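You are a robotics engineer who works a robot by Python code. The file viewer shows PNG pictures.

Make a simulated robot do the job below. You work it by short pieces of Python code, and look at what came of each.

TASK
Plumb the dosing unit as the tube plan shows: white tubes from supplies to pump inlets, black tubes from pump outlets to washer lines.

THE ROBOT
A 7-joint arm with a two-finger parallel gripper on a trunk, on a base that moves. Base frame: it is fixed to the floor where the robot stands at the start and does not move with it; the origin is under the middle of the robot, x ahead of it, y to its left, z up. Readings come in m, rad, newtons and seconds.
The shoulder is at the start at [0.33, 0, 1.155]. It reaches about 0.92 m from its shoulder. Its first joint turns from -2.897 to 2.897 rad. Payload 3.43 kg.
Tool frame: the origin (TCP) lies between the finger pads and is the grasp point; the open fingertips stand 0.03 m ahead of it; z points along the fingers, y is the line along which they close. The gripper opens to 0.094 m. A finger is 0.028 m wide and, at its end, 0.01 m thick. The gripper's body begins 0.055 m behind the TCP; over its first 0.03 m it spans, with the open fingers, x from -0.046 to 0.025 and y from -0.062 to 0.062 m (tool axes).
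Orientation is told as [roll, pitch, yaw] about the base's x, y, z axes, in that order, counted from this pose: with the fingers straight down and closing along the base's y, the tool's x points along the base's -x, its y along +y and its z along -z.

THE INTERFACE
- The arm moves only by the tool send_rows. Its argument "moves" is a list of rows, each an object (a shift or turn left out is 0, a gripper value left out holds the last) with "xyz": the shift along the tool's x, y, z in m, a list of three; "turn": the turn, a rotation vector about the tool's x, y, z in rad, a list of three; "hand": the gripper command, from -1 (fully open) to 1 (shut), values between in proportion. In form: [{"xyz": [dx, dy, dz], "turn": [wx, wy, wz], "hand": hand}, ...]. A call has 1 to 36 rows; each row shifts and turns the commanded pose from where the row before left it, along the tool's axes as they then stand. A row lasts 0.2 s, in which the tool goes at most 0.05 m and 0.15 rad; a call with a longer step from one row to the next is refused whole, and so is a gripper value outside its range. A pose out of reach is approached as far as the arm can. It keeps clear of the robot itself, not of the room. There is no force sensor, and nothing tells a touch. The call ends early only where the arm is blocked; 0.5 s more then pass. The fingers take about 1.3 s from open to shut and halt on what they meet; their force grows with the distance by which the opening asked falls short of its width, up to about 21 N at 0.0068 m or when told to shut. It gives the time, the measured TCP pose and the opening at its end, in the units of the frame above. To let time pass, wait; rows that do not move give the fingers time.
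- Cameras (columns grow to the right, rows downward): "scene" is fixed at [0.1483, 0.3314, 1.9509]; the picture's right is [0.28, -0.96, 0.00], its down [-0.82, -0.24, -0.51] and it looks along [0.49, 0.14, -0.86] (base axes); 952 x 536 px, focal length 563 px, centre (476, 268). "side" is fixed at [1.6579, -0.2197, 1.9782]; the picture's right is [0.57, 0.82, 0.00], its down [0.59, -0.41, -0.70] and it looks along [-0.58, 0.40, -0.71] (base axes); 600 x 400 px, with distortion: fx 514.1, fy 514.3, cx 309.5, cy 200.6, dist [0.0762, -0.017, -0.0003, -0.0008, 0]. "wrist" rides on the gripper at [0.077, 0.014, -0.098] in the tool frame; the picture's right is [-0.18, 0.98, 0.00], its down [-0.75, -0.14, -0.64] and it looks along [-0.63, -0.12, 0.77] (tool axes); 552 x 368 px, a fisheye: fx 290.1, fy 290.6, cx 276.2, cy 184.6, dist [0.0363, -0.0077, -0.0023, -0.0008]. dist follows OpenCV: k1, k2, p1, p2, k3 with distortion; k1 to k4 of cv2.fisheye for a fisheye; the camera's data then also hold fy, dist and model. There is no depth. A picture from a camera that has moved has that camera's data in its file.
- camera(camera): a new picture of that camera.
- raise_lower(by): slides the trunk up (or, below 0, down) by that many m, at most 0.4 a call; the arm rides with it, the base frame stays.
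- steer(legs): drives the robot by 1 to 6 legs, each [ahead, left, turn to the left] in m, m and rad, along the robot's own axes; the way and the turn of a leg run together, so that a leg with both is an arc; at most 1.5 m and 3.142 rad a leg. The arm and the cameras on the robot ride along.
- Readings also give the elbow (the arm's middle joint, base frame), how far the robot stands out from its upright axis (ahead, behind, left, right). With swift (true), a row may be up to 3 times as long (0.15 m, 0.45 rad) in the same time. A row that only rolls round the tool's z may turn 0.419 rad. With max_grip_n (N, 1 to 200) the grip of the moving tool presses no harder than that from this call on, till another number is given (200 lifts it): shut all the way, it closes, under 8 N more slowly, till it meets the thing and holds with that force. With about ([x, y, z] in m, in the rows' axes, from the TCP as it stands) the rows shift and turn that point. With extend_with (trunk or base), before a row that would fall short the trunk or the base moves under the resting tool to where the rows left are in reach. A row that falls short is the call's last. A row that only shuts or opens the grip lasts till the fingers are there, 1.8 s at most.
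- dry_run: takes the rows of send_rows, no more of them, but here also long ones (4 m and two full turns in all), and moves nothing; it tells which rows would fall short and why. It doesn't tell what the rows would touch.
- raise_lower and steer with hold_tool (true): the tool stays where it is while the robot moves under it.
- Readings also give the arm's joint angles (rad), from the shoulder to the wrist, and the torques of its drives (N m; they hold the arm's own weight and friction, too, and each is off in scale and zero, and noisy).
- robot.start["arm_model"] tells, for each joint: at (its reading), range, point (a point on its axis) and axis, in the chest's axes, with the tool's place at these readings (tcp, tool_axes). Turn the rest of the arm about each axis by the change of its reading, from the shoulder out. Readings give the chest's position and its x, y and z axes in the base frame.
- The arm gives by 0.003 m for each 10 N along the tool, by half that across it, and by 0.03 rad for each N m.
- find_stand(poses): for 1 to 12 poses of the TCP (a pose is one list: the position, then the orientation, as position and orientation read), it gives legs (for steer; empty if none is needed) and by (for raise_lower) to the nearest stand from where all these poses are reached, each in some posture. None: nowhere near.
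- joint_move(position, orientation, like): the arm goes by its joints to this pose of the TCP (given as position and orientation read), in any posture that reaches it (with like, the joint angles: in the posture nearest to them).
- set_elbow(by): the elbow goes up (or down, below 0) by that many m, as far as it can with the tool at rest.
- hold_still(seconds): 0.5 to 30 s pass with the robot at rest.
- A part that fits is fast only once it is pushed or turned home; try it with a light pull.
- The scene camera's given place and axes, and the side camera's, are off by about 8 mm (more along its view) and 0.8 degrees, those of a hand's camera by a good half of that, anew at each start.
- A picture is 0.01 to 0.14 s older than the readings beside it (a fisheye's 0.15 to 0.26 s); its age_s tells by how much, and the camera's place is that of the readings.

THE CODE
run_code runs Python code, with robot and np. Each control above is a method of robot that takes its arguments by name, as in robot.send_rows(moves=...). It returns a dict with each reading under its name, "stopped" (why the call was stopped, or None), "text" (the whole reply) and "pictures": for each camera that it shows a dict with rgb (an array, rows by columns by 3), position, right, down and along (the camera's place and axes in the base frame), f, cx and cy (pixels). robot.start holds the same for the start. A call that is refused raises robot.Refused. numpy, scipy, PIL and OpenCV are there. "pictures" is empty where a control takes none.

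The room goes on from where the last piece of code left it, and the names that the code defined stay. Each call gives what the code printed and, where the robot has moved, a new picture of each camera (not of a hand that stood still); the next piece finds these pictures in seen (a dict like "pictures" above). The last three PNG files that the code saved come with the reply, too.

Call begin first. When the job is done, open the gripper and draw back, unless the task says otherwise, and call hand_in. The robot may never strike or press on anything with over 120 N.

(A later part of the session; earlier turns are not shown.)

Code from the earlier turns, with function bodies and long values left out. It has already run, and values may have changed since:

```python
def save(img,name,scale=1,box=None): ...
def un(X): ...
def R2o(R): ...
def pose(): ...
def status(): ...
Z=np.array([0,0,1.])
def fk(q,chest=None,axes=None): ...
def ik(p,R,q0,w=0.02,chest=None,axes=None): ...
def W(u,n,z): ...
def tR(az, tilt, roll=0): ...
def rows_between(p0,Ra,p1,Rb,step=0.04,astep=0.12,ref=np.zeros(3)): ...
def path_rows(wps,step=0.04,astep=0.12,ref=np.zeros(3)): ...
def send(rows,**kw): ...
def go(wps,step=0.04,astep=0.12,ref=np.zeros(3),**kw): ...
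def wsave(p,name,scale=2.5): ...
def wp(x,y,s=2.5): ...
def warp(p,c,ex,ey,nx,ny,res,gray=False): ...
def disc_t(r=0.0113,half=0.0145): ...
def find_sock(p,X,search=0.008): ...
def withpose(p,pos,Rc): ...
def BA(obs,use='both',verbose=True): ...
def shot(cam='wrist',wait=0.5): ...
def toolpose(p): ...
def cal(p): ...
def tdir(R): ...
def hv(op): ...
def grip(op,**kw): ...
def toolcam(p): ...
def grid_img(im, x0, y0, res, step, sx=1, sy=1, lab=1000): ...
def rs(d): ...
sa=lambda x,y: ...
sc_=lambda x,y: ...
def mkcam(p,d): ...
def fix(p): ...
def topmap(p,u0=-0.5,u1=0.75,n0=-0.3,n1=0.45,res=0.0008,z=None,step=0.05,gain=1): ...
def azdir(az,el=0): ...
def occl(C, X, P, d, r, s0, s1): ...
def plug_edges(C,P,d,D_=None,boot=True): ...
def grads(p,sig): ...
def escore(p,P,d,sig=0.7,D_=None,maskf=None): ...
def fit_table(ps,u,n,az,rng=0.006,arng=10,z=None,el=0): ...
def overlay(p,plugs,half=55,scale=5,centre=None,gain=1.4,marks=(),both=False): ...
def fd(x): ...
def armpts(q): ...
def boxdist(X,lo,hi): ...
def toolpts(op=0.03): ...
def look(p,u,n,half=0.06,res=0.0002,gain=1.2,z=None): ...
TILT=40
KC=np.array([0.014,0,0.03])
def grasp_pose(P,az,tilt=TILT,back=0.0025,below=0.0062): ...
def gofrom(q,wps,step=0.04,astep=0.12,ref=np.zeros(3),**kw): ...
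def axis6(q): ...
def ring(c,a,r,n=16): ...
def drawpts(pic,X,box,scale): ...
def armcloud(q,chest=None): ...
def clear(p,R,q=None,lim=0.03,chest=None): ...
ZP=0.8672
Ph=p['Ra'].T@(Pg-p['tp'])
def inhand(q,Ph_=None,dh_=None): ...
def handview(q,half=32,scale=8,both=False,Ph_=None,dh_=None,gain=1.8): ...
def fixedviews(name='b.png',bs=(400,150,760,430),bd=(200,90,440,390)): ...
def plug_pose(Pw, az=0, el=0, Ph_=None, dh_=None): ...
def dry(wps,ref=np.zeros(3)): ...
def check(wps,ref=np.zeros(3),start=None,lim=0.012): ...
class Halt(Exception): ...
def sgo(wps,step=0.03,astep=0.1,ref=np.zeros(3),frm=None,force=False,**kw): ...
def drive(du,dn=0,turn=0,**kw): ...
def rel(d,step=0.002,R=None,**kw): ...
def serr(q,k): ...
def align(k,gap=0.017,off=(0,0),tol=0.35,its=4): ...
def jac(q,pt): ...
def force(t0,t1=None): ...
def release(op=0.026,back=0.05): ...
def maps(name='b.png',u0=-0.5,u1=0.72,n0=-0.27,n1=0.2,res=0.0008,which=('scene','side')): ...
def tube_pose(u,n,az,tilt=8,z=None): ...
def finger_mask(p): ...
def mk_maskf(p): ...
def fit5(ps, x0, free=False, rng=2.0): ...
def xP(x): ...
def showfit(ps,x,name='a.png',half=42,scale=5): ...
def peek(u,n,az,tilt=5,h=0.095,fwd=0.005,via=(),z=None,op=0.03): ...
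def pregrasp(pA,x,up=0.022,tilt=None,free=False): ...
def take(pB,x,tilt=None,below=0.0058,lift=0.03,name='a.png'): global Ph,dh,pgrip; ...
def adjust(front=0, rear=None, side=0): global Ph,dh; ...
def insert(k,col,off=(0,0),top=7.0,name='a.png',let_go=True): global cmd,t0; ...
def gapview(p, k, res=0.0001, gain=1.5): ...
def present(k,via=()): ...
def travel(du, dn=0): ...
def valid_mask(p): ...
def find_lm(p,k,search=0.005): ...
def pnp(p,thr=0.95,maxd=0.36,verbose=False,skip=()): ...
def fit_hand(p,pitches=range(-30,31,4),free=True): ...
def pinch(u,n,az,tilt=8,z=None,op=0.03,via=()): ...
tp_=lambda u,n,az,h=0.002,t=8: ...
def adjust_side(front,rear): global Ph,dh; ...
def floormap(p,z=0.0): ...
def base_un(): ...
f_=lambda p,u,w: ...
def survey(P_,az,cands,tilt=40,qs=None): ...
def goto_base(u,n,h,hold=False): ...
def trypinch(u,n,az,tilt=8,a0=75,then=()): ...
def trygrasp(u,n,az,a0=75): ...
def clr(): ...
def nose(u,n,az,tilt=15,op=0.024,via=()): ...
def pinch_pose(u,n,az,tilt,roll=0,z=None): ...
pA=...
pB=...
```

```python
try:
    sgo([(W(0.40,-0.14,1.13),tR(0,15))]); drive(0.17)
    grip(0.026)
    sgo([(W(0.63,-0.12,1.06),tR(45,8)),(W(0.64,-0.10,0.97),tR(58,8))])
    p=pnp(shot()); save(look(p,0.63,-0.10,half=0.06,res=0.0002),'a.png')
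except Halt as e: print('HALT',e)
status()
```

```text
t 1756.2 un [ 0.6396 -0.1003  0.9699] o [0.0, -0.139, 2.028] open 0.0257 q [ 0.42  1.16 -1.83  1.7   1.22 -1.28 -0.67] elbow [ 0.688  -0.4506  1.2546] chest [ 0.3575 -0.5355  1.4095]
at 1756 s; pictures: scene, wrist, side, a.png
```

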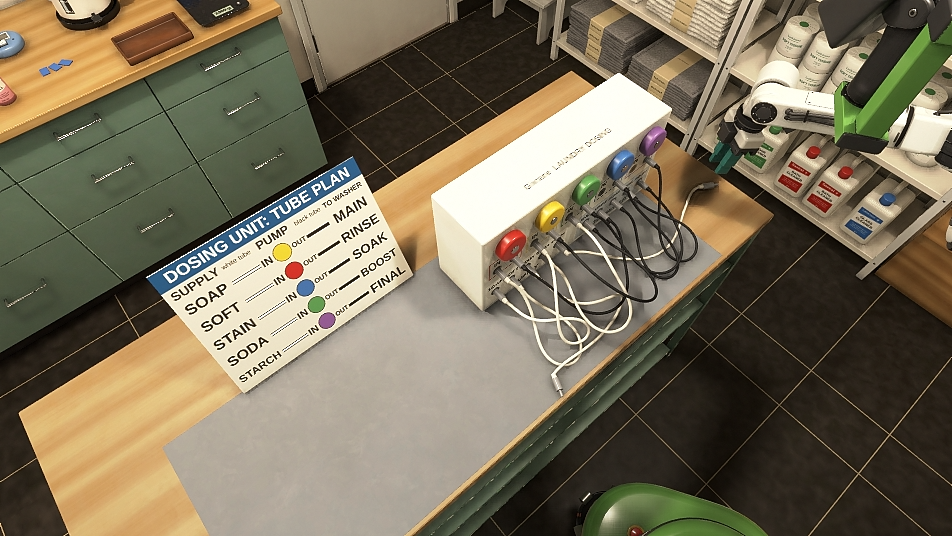

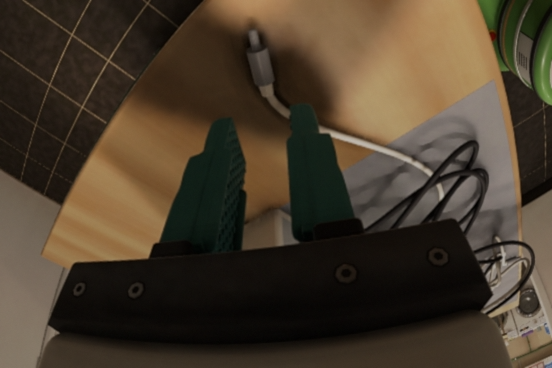

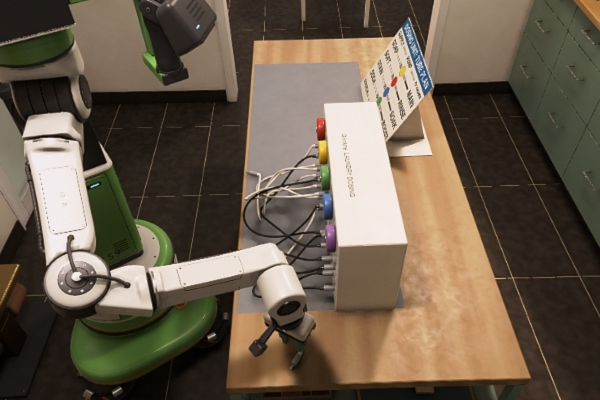

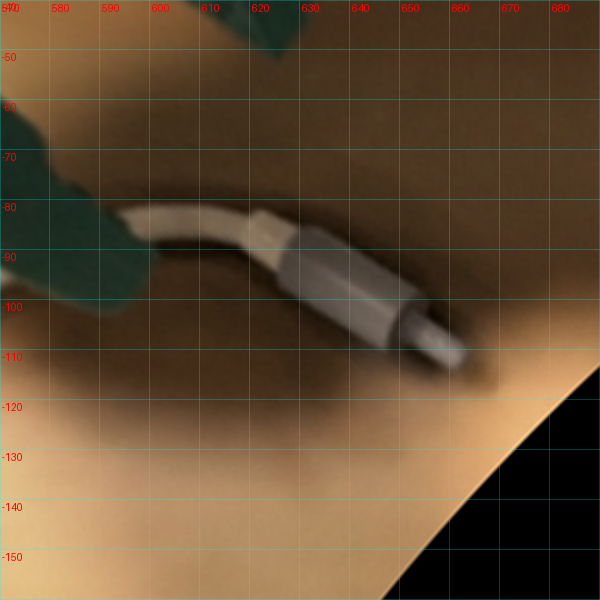

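```python
try:
    u0,n0=nose(0.637,-0.0952,59,tilt=8)
    sgo([tp_(u0,n0,59,0.006,8),tp_(0.636,-0.15,72,0.006,8),tp_(0.615,-0.20,98,0.006,8),tp_(0.60,-0.212,118,0.006,8),tp_(0.60,-0.212,118,0.0018,8)],step=0.006,astep=0.05,ref=KC)
    grip(0.026); rel(Z*0.10,step=0.012)
    fixedviews('c.png',bs=(560,150,800,340),bd=(200,200,380,390))
    sgo([(W(0.60,-0.21,1.02),tR(60,5)),(W(0.60,-0.21,1.02),tR(0,5))])
    drive(-0.08,hold_tool=True)
    pA=peek(0.60,-0.21,-62,op=0.026)
    save(look(pA,0.595,-0.21,half=0.06,res=0.0002),'a.png')
except Halt as e: print('HALT',e)
status()
```

```text
0.013
t 1780.8 un [ 0.6034 -0.2097  0.9631] o [-0.003, -0.084, -0.071] open 0.026 q [ 0.77  0.86 -1.78  1.92  0.76 -1.62  1.26] elbow [ 0.5549 -0.5579  1.1614] chest [ 0.2788 -0.5365  1.4086]
at 1781 s; pictures: scene, wrist, side, c.png, a.png
```

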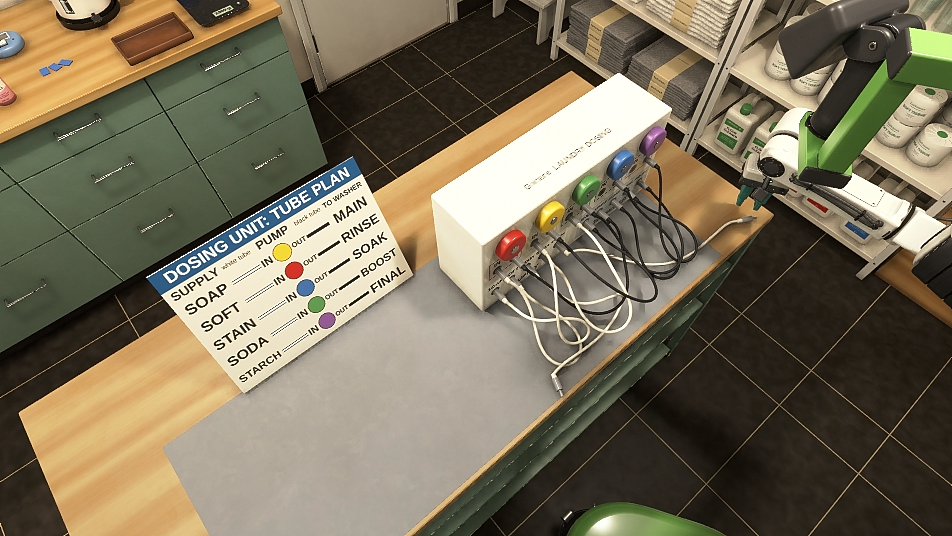

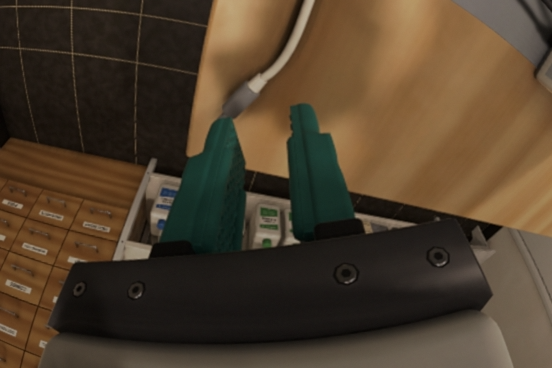

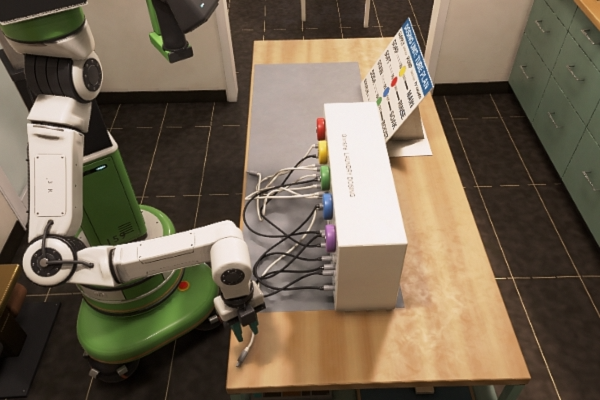

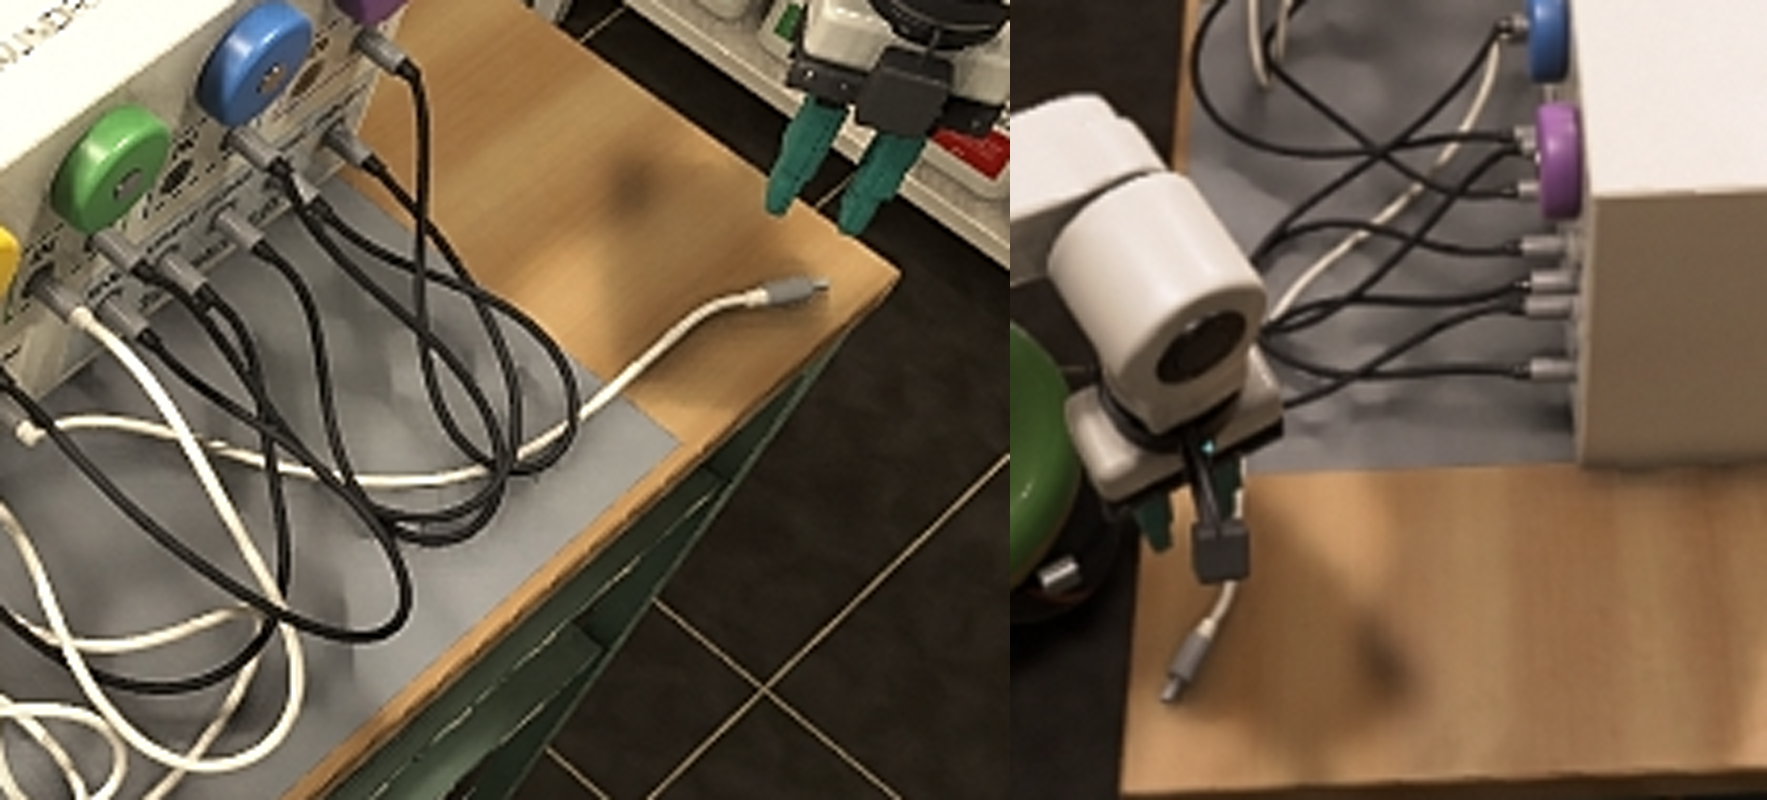

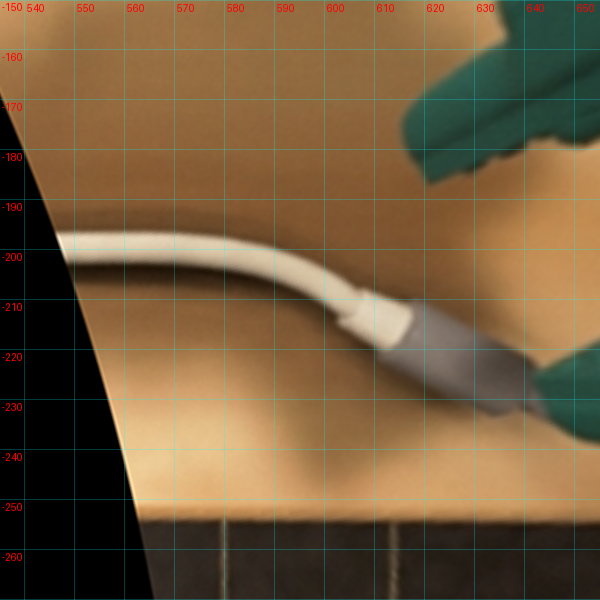

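```python
import inspect
status()
```

```text
t 1780.8 un [ 0.6034 -0.2097  0.9631] o [-0.003, -0.084, -0.071] open 0.026 q [ 0.77  0.86 -1.78  1.92  0.76 -1.62  1.26] elbow [ 0.5549 -0.5579  1.1614] chest [ 0.2788 -0.5365  1.4086]
at 1781 s; pictures: none, as the robot has not moved
```

```python
fixedviews('b.png')
maps('c.png',-0.2,0.72,-0.32,0.1,0.0007)
p=pnp(shot()); save(p['rgb'],'a.png',2)
print(TILT)
```

```text
40
at 1781 s; pictures: scene, wrist, side, b.png, c.png, a.png
```

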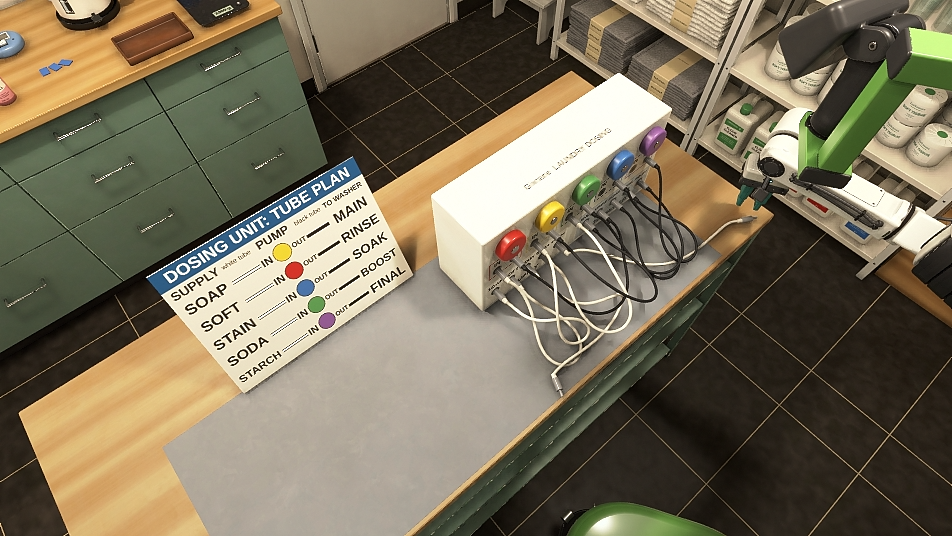

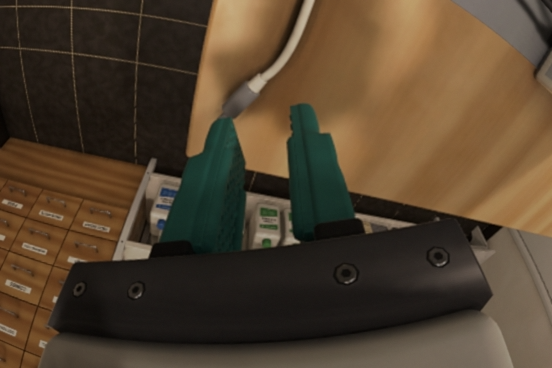

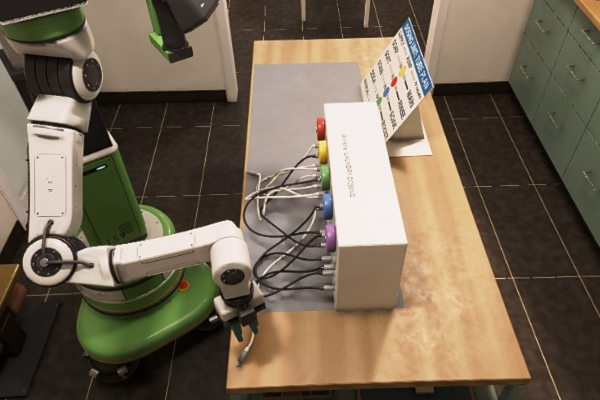

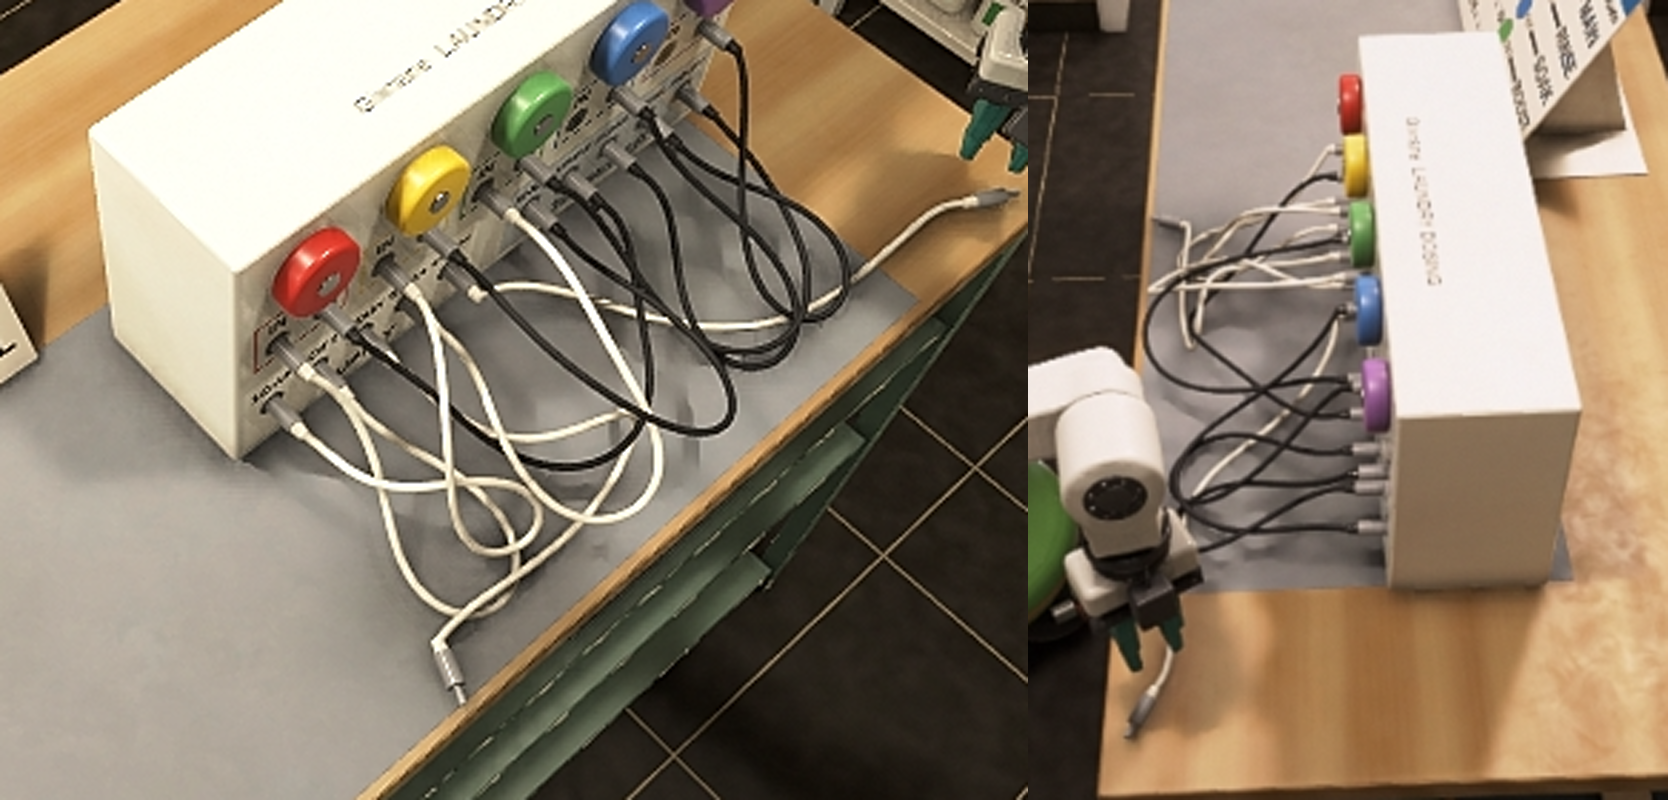

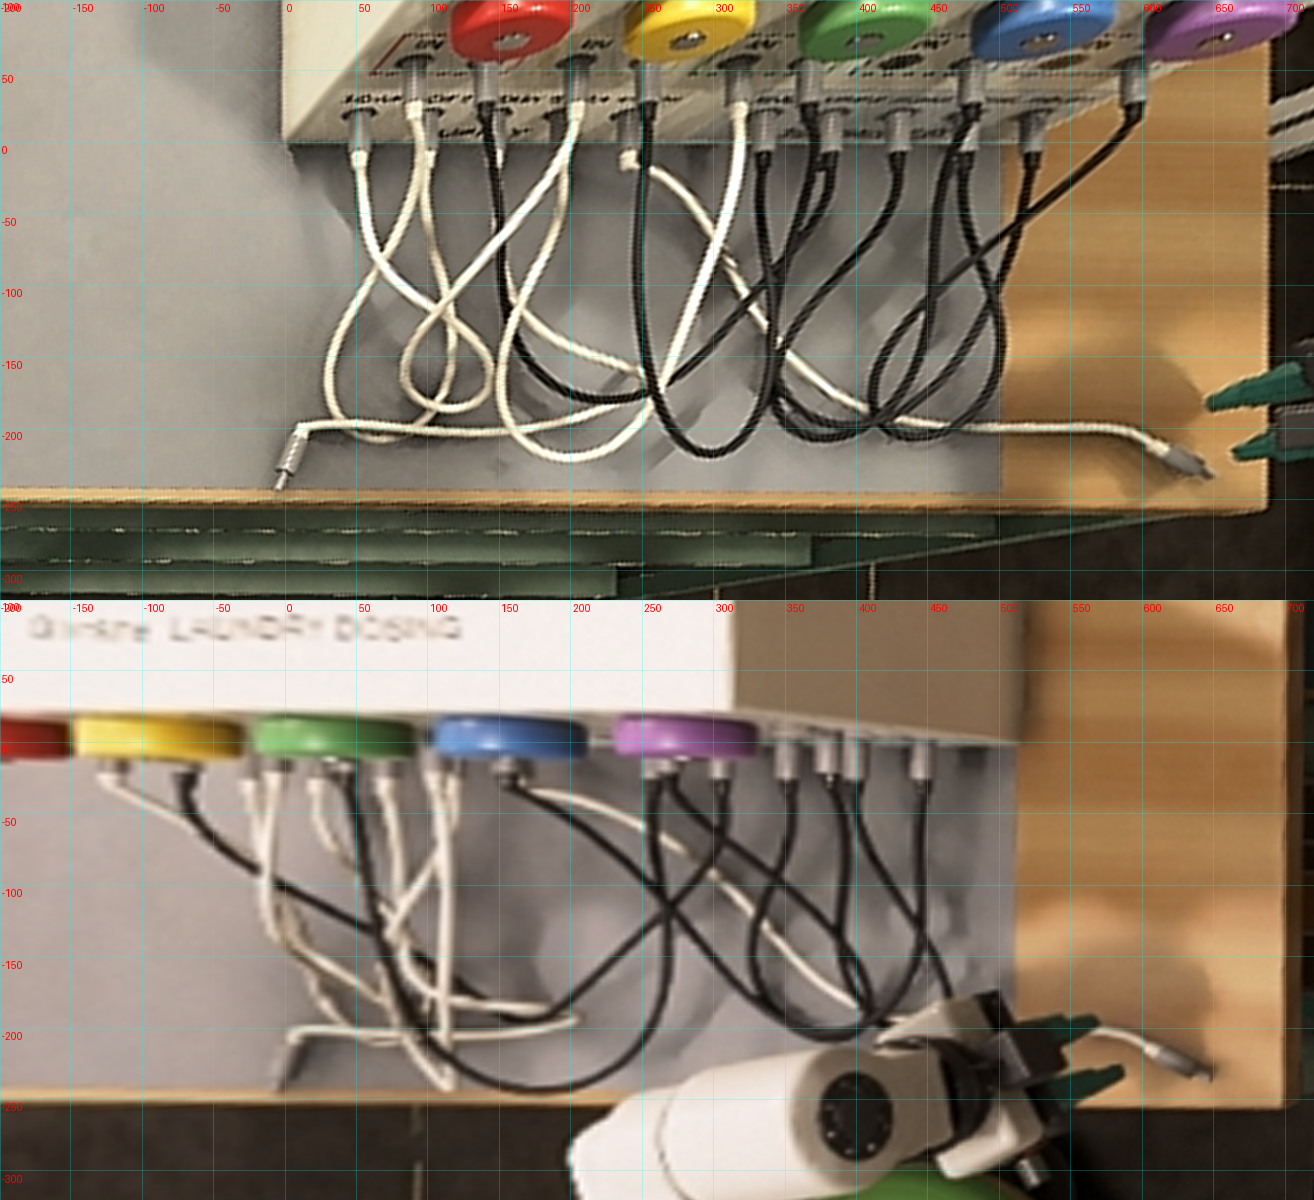

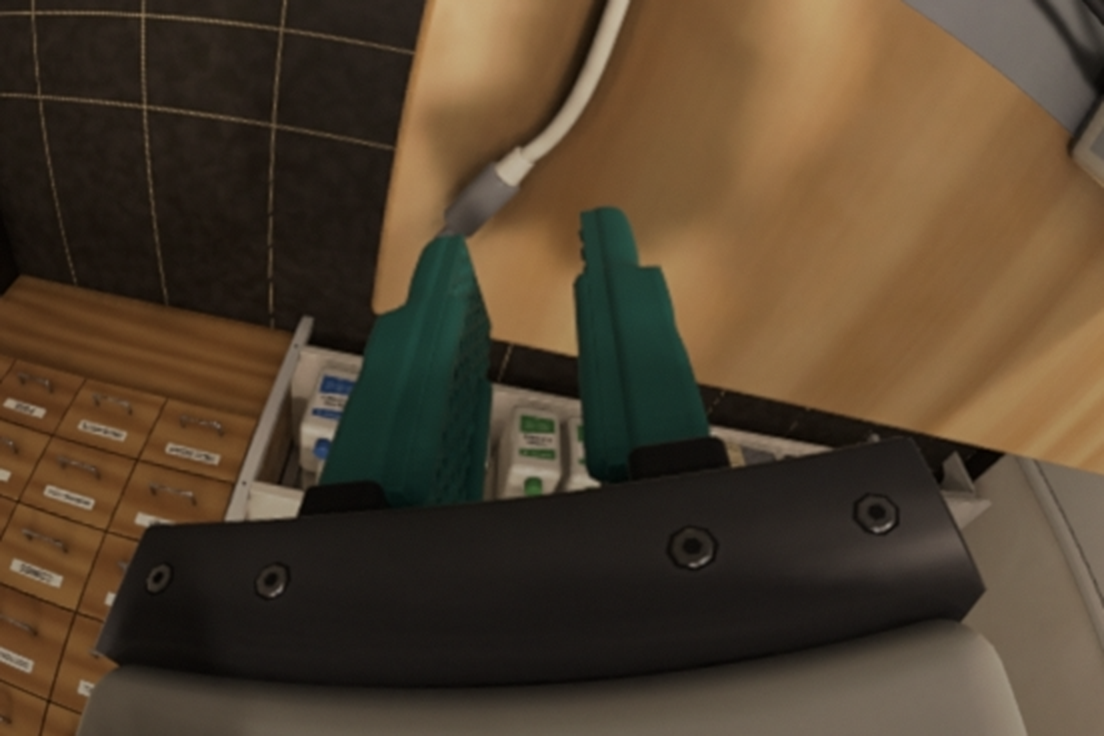

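```python
pA=p
f=fit_table([pA],0.638,-0.228,-118,0.003,10); print(f)
save(look(pA,0.62,-0.21,0.05,0.0002),'a.png')
gp,gR=grasp_pose(W(f[0],f[1],ZP),f[2],40)
print('tcp',un(gp),'cam',un(gp+gR@np.array([0.08,0.016,-0.104])),'wrist',un(gp+gR@np.array([0,0,-0.25])))
print(check([(W(f[0]-0.005,f[1],ZP+0.095),tR(f[2],5)),(gp+Z*0.05,gR),(gp,gR)],lim=0.04))
```

```text
(np.float64(0.6371149481303079), np.float64(-0.2275917373160491), np.float64(-117.0424399454524), np.float64(0.15900305596682773))
tcp [ 0.6082 -0.2128  0.893 ] cam [ 0.5013 -0.1403  0.9212] wrist [ 0.465  -0.1398  1.0845]
('every row is in reach', {'table-cam': 0.034}, array([ 0.488 ,  0.691 , -1.8641,  1.5409,  0.1643, -1.8455,  2.3061]))
at 1781 s; pictures: scene, wrist, side, a.png
```

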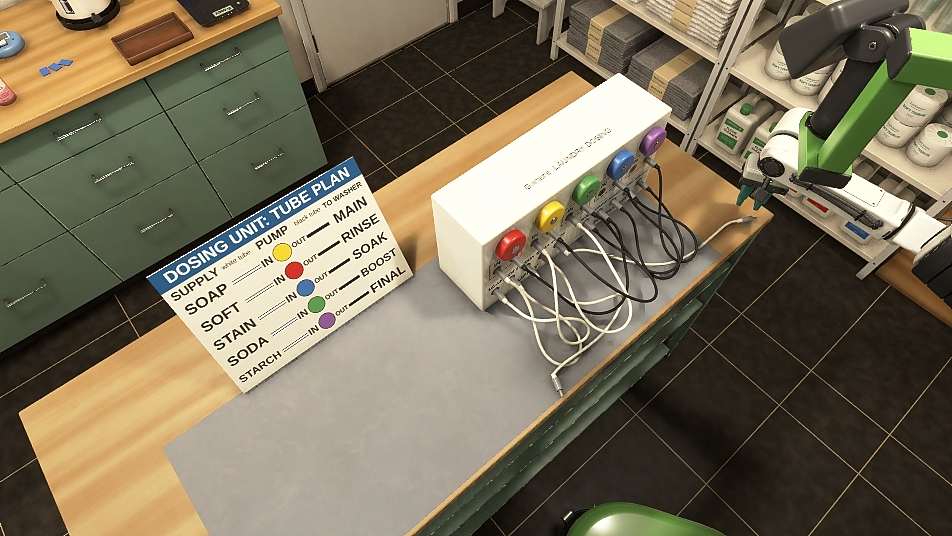

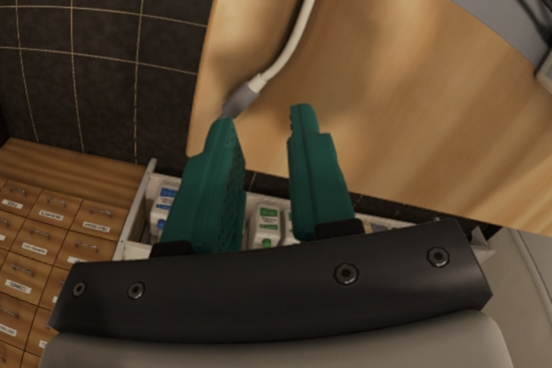

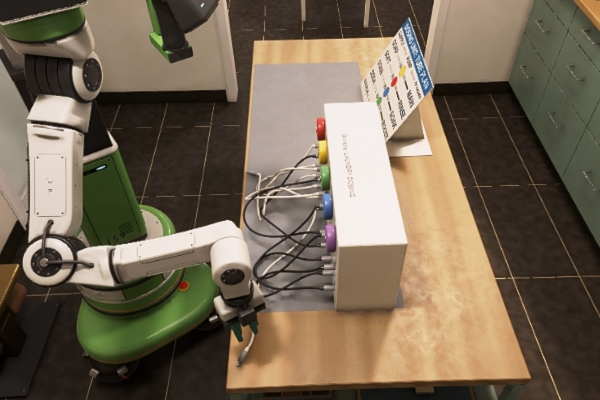

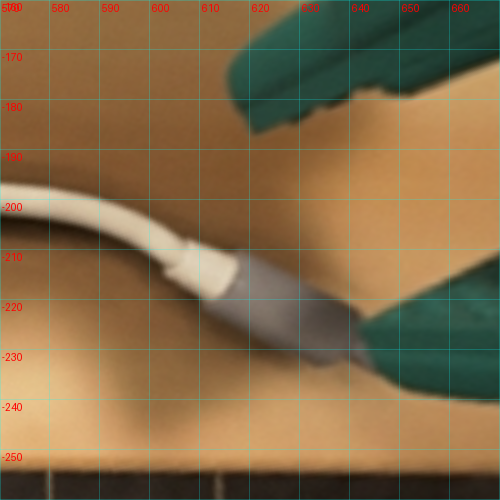

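```python
pA=peek(f[0],f[1],f[2],tilt=5,fwd=0.0,op=0.028)
f=fit_table([pA],f[0],f[1],f[2],0.0015,5); print(f)
pB,x=pregrasp(pA,[f[0]*1000,f[1]*1000,ZP*1000,f[2],0]); status(); print(clr())
fixedviews('b.png',bs=(560,60,860,320),bd=(180,200,380,400))
```

```text
(np.float64(0.6376334471340505), np.float64(-0.22735928572189887), np.float64(-117.40683517960966), np.float64(0.16824433120987717))
fit2 [ 637.7 -227.5  866.6 -118.3    0.6] 0.142
t 1788.0 un [ 0.6093 -0.2111  0.9157] o [-0.005, -0.7, -1.039] open 0.0279 q [ 0.5   0.7  -1.85  1.61  0.17 -1.91  2.29] elbow [ 0.5082 -0.486   1.1189] chest [ 0.2787 -0.5364  1.4083]
{}
at 1788 s; pictures: scene, wrist, side, a.png, b.png
```

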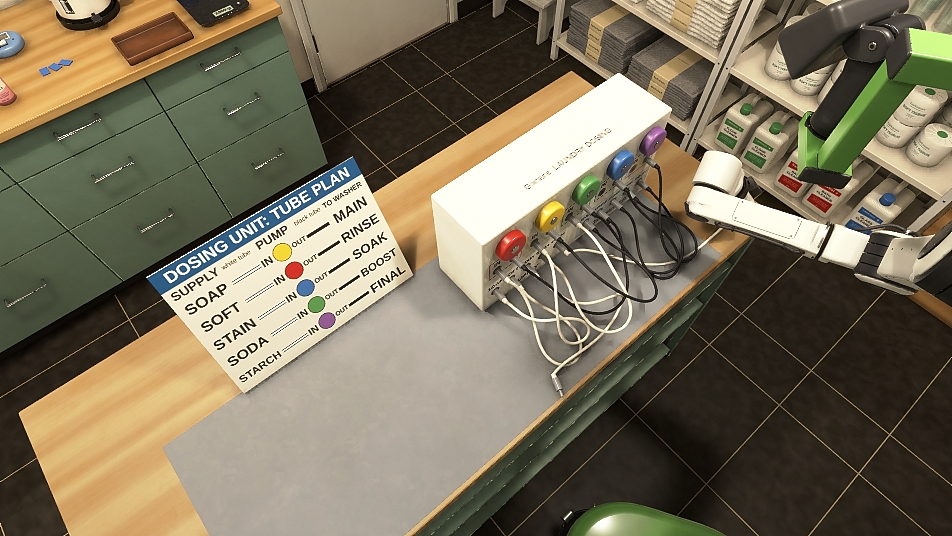

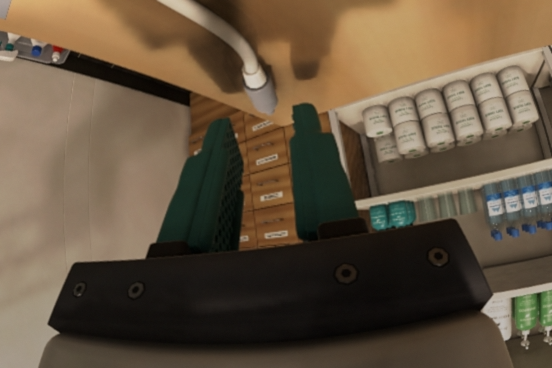

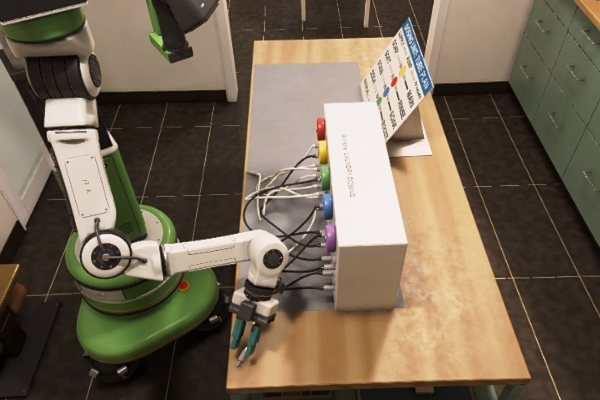

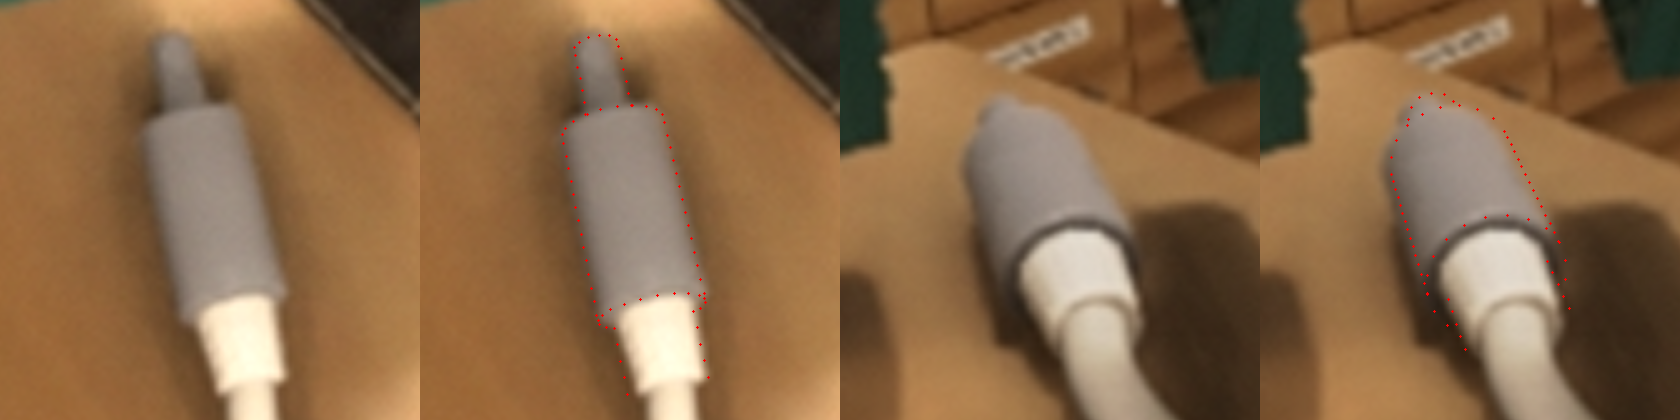

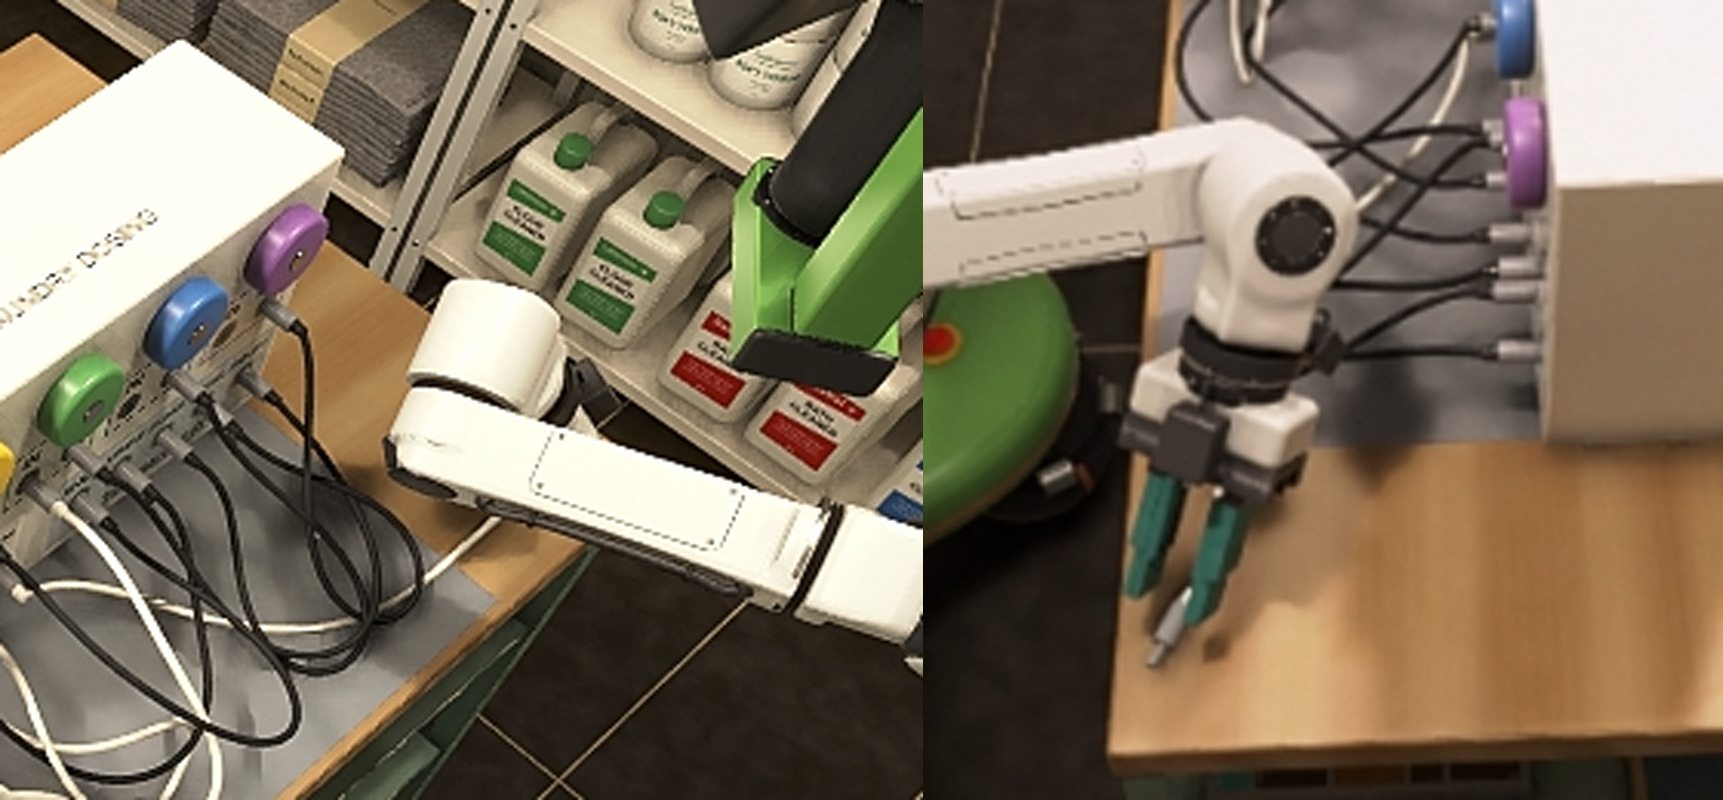

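```python
x=np.array([637.7,-227.3,867.0,-117.8,0.4]); p=take(pB,x,below=0.0063,lift=0.02,name='b.png'); status()
```

```text
Ph [-0.0082  0.0021  0.0411] dh [-0.7688  0.0038  0.6395]
opening 0.0124
t 1792.5 un [ 0.6077 -0.2143  0.9116] o [0.008, -0.7, -1.053] open 0.0124 q [ 0.51  0.7  -1.85  1.6   0.17 -1.9   2.3 ] elbow [ 0.5091 -0.4881  1.123 ] chest [ 0.2787 -0.5364  1.4081]
at 1792 s; pictures: scene, wrist, side, b.png
```

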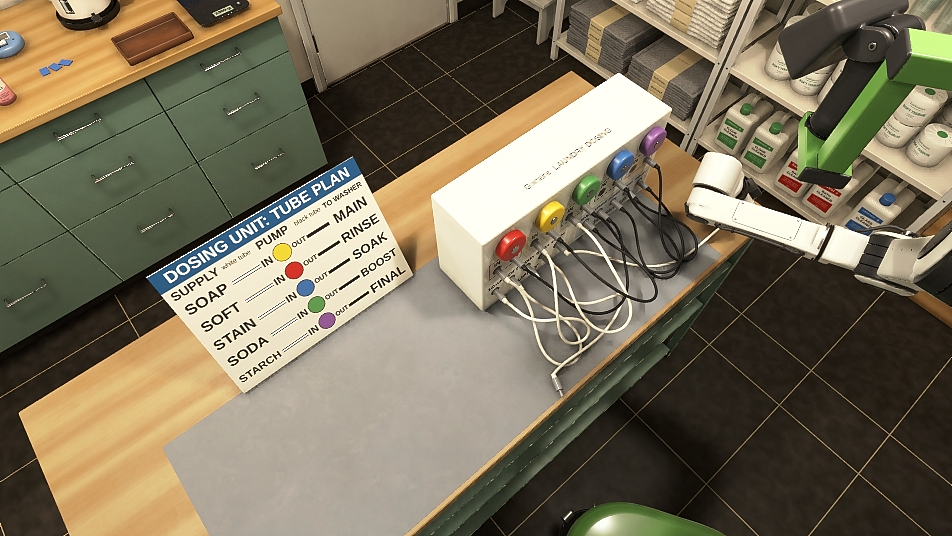

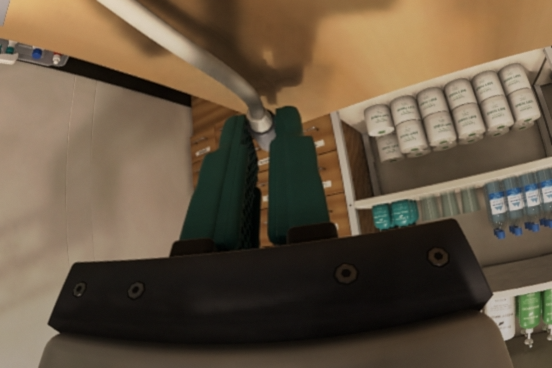

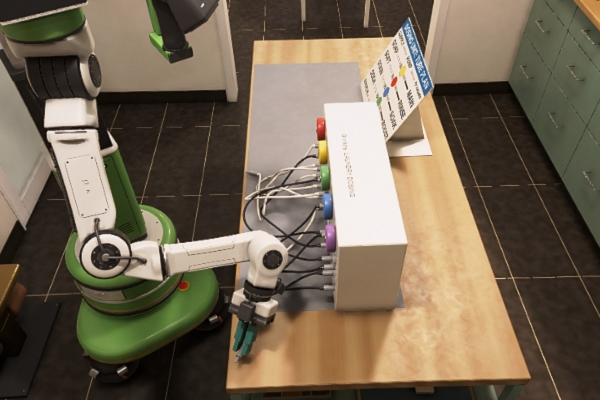

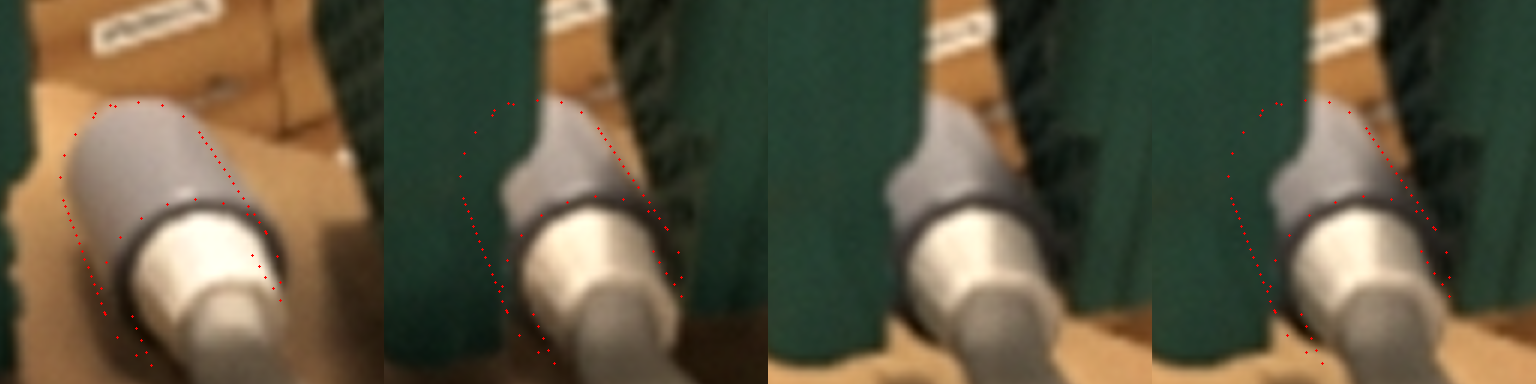

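```python
def boot_pose(u,n,z,az,el=0): return plug_pose(W(u,n,z)+azdir(az,el)*0.036,az,el)
wps=[boot_pose(0.58,-0.255,0.887,-110),boot_pose(0.535,-0.315,0.88,-105),boot_pose(0.475,-0.37,0.872,-105)]
print(check(wps,ref=Ph,lim=0.04))
sgo(wps,step=0.015,astep=0.06,ref=Ph); status(); print(clr())
fixedviews('b.png',bs=(500,130,820,400),bd=(160,140,380,380))
maps('c.png',0.1,0.72,-0.42,0.05,0.0007)
```

```text
('every row is in reach', {}, array([ 0.9156,  0.8106, -2.5656,  2.1065,  0.0595, -1.9911,  2.5212]))
t 1797.1 un [ 0.4774 -0.3709  0.8994] o [-0.009, -0.696, -0.819] open 0.0125 q [ 0.55 -0.66 -0.72  1.94 -1.06 -1.08  1.15] elbow [ 0.0785 -0.5125  1.1005] chest [ 0.2786 -0.5365  1.409 ]
{}
at 1797 s; pictures: scene, wrist, side, b.png, c.png
```

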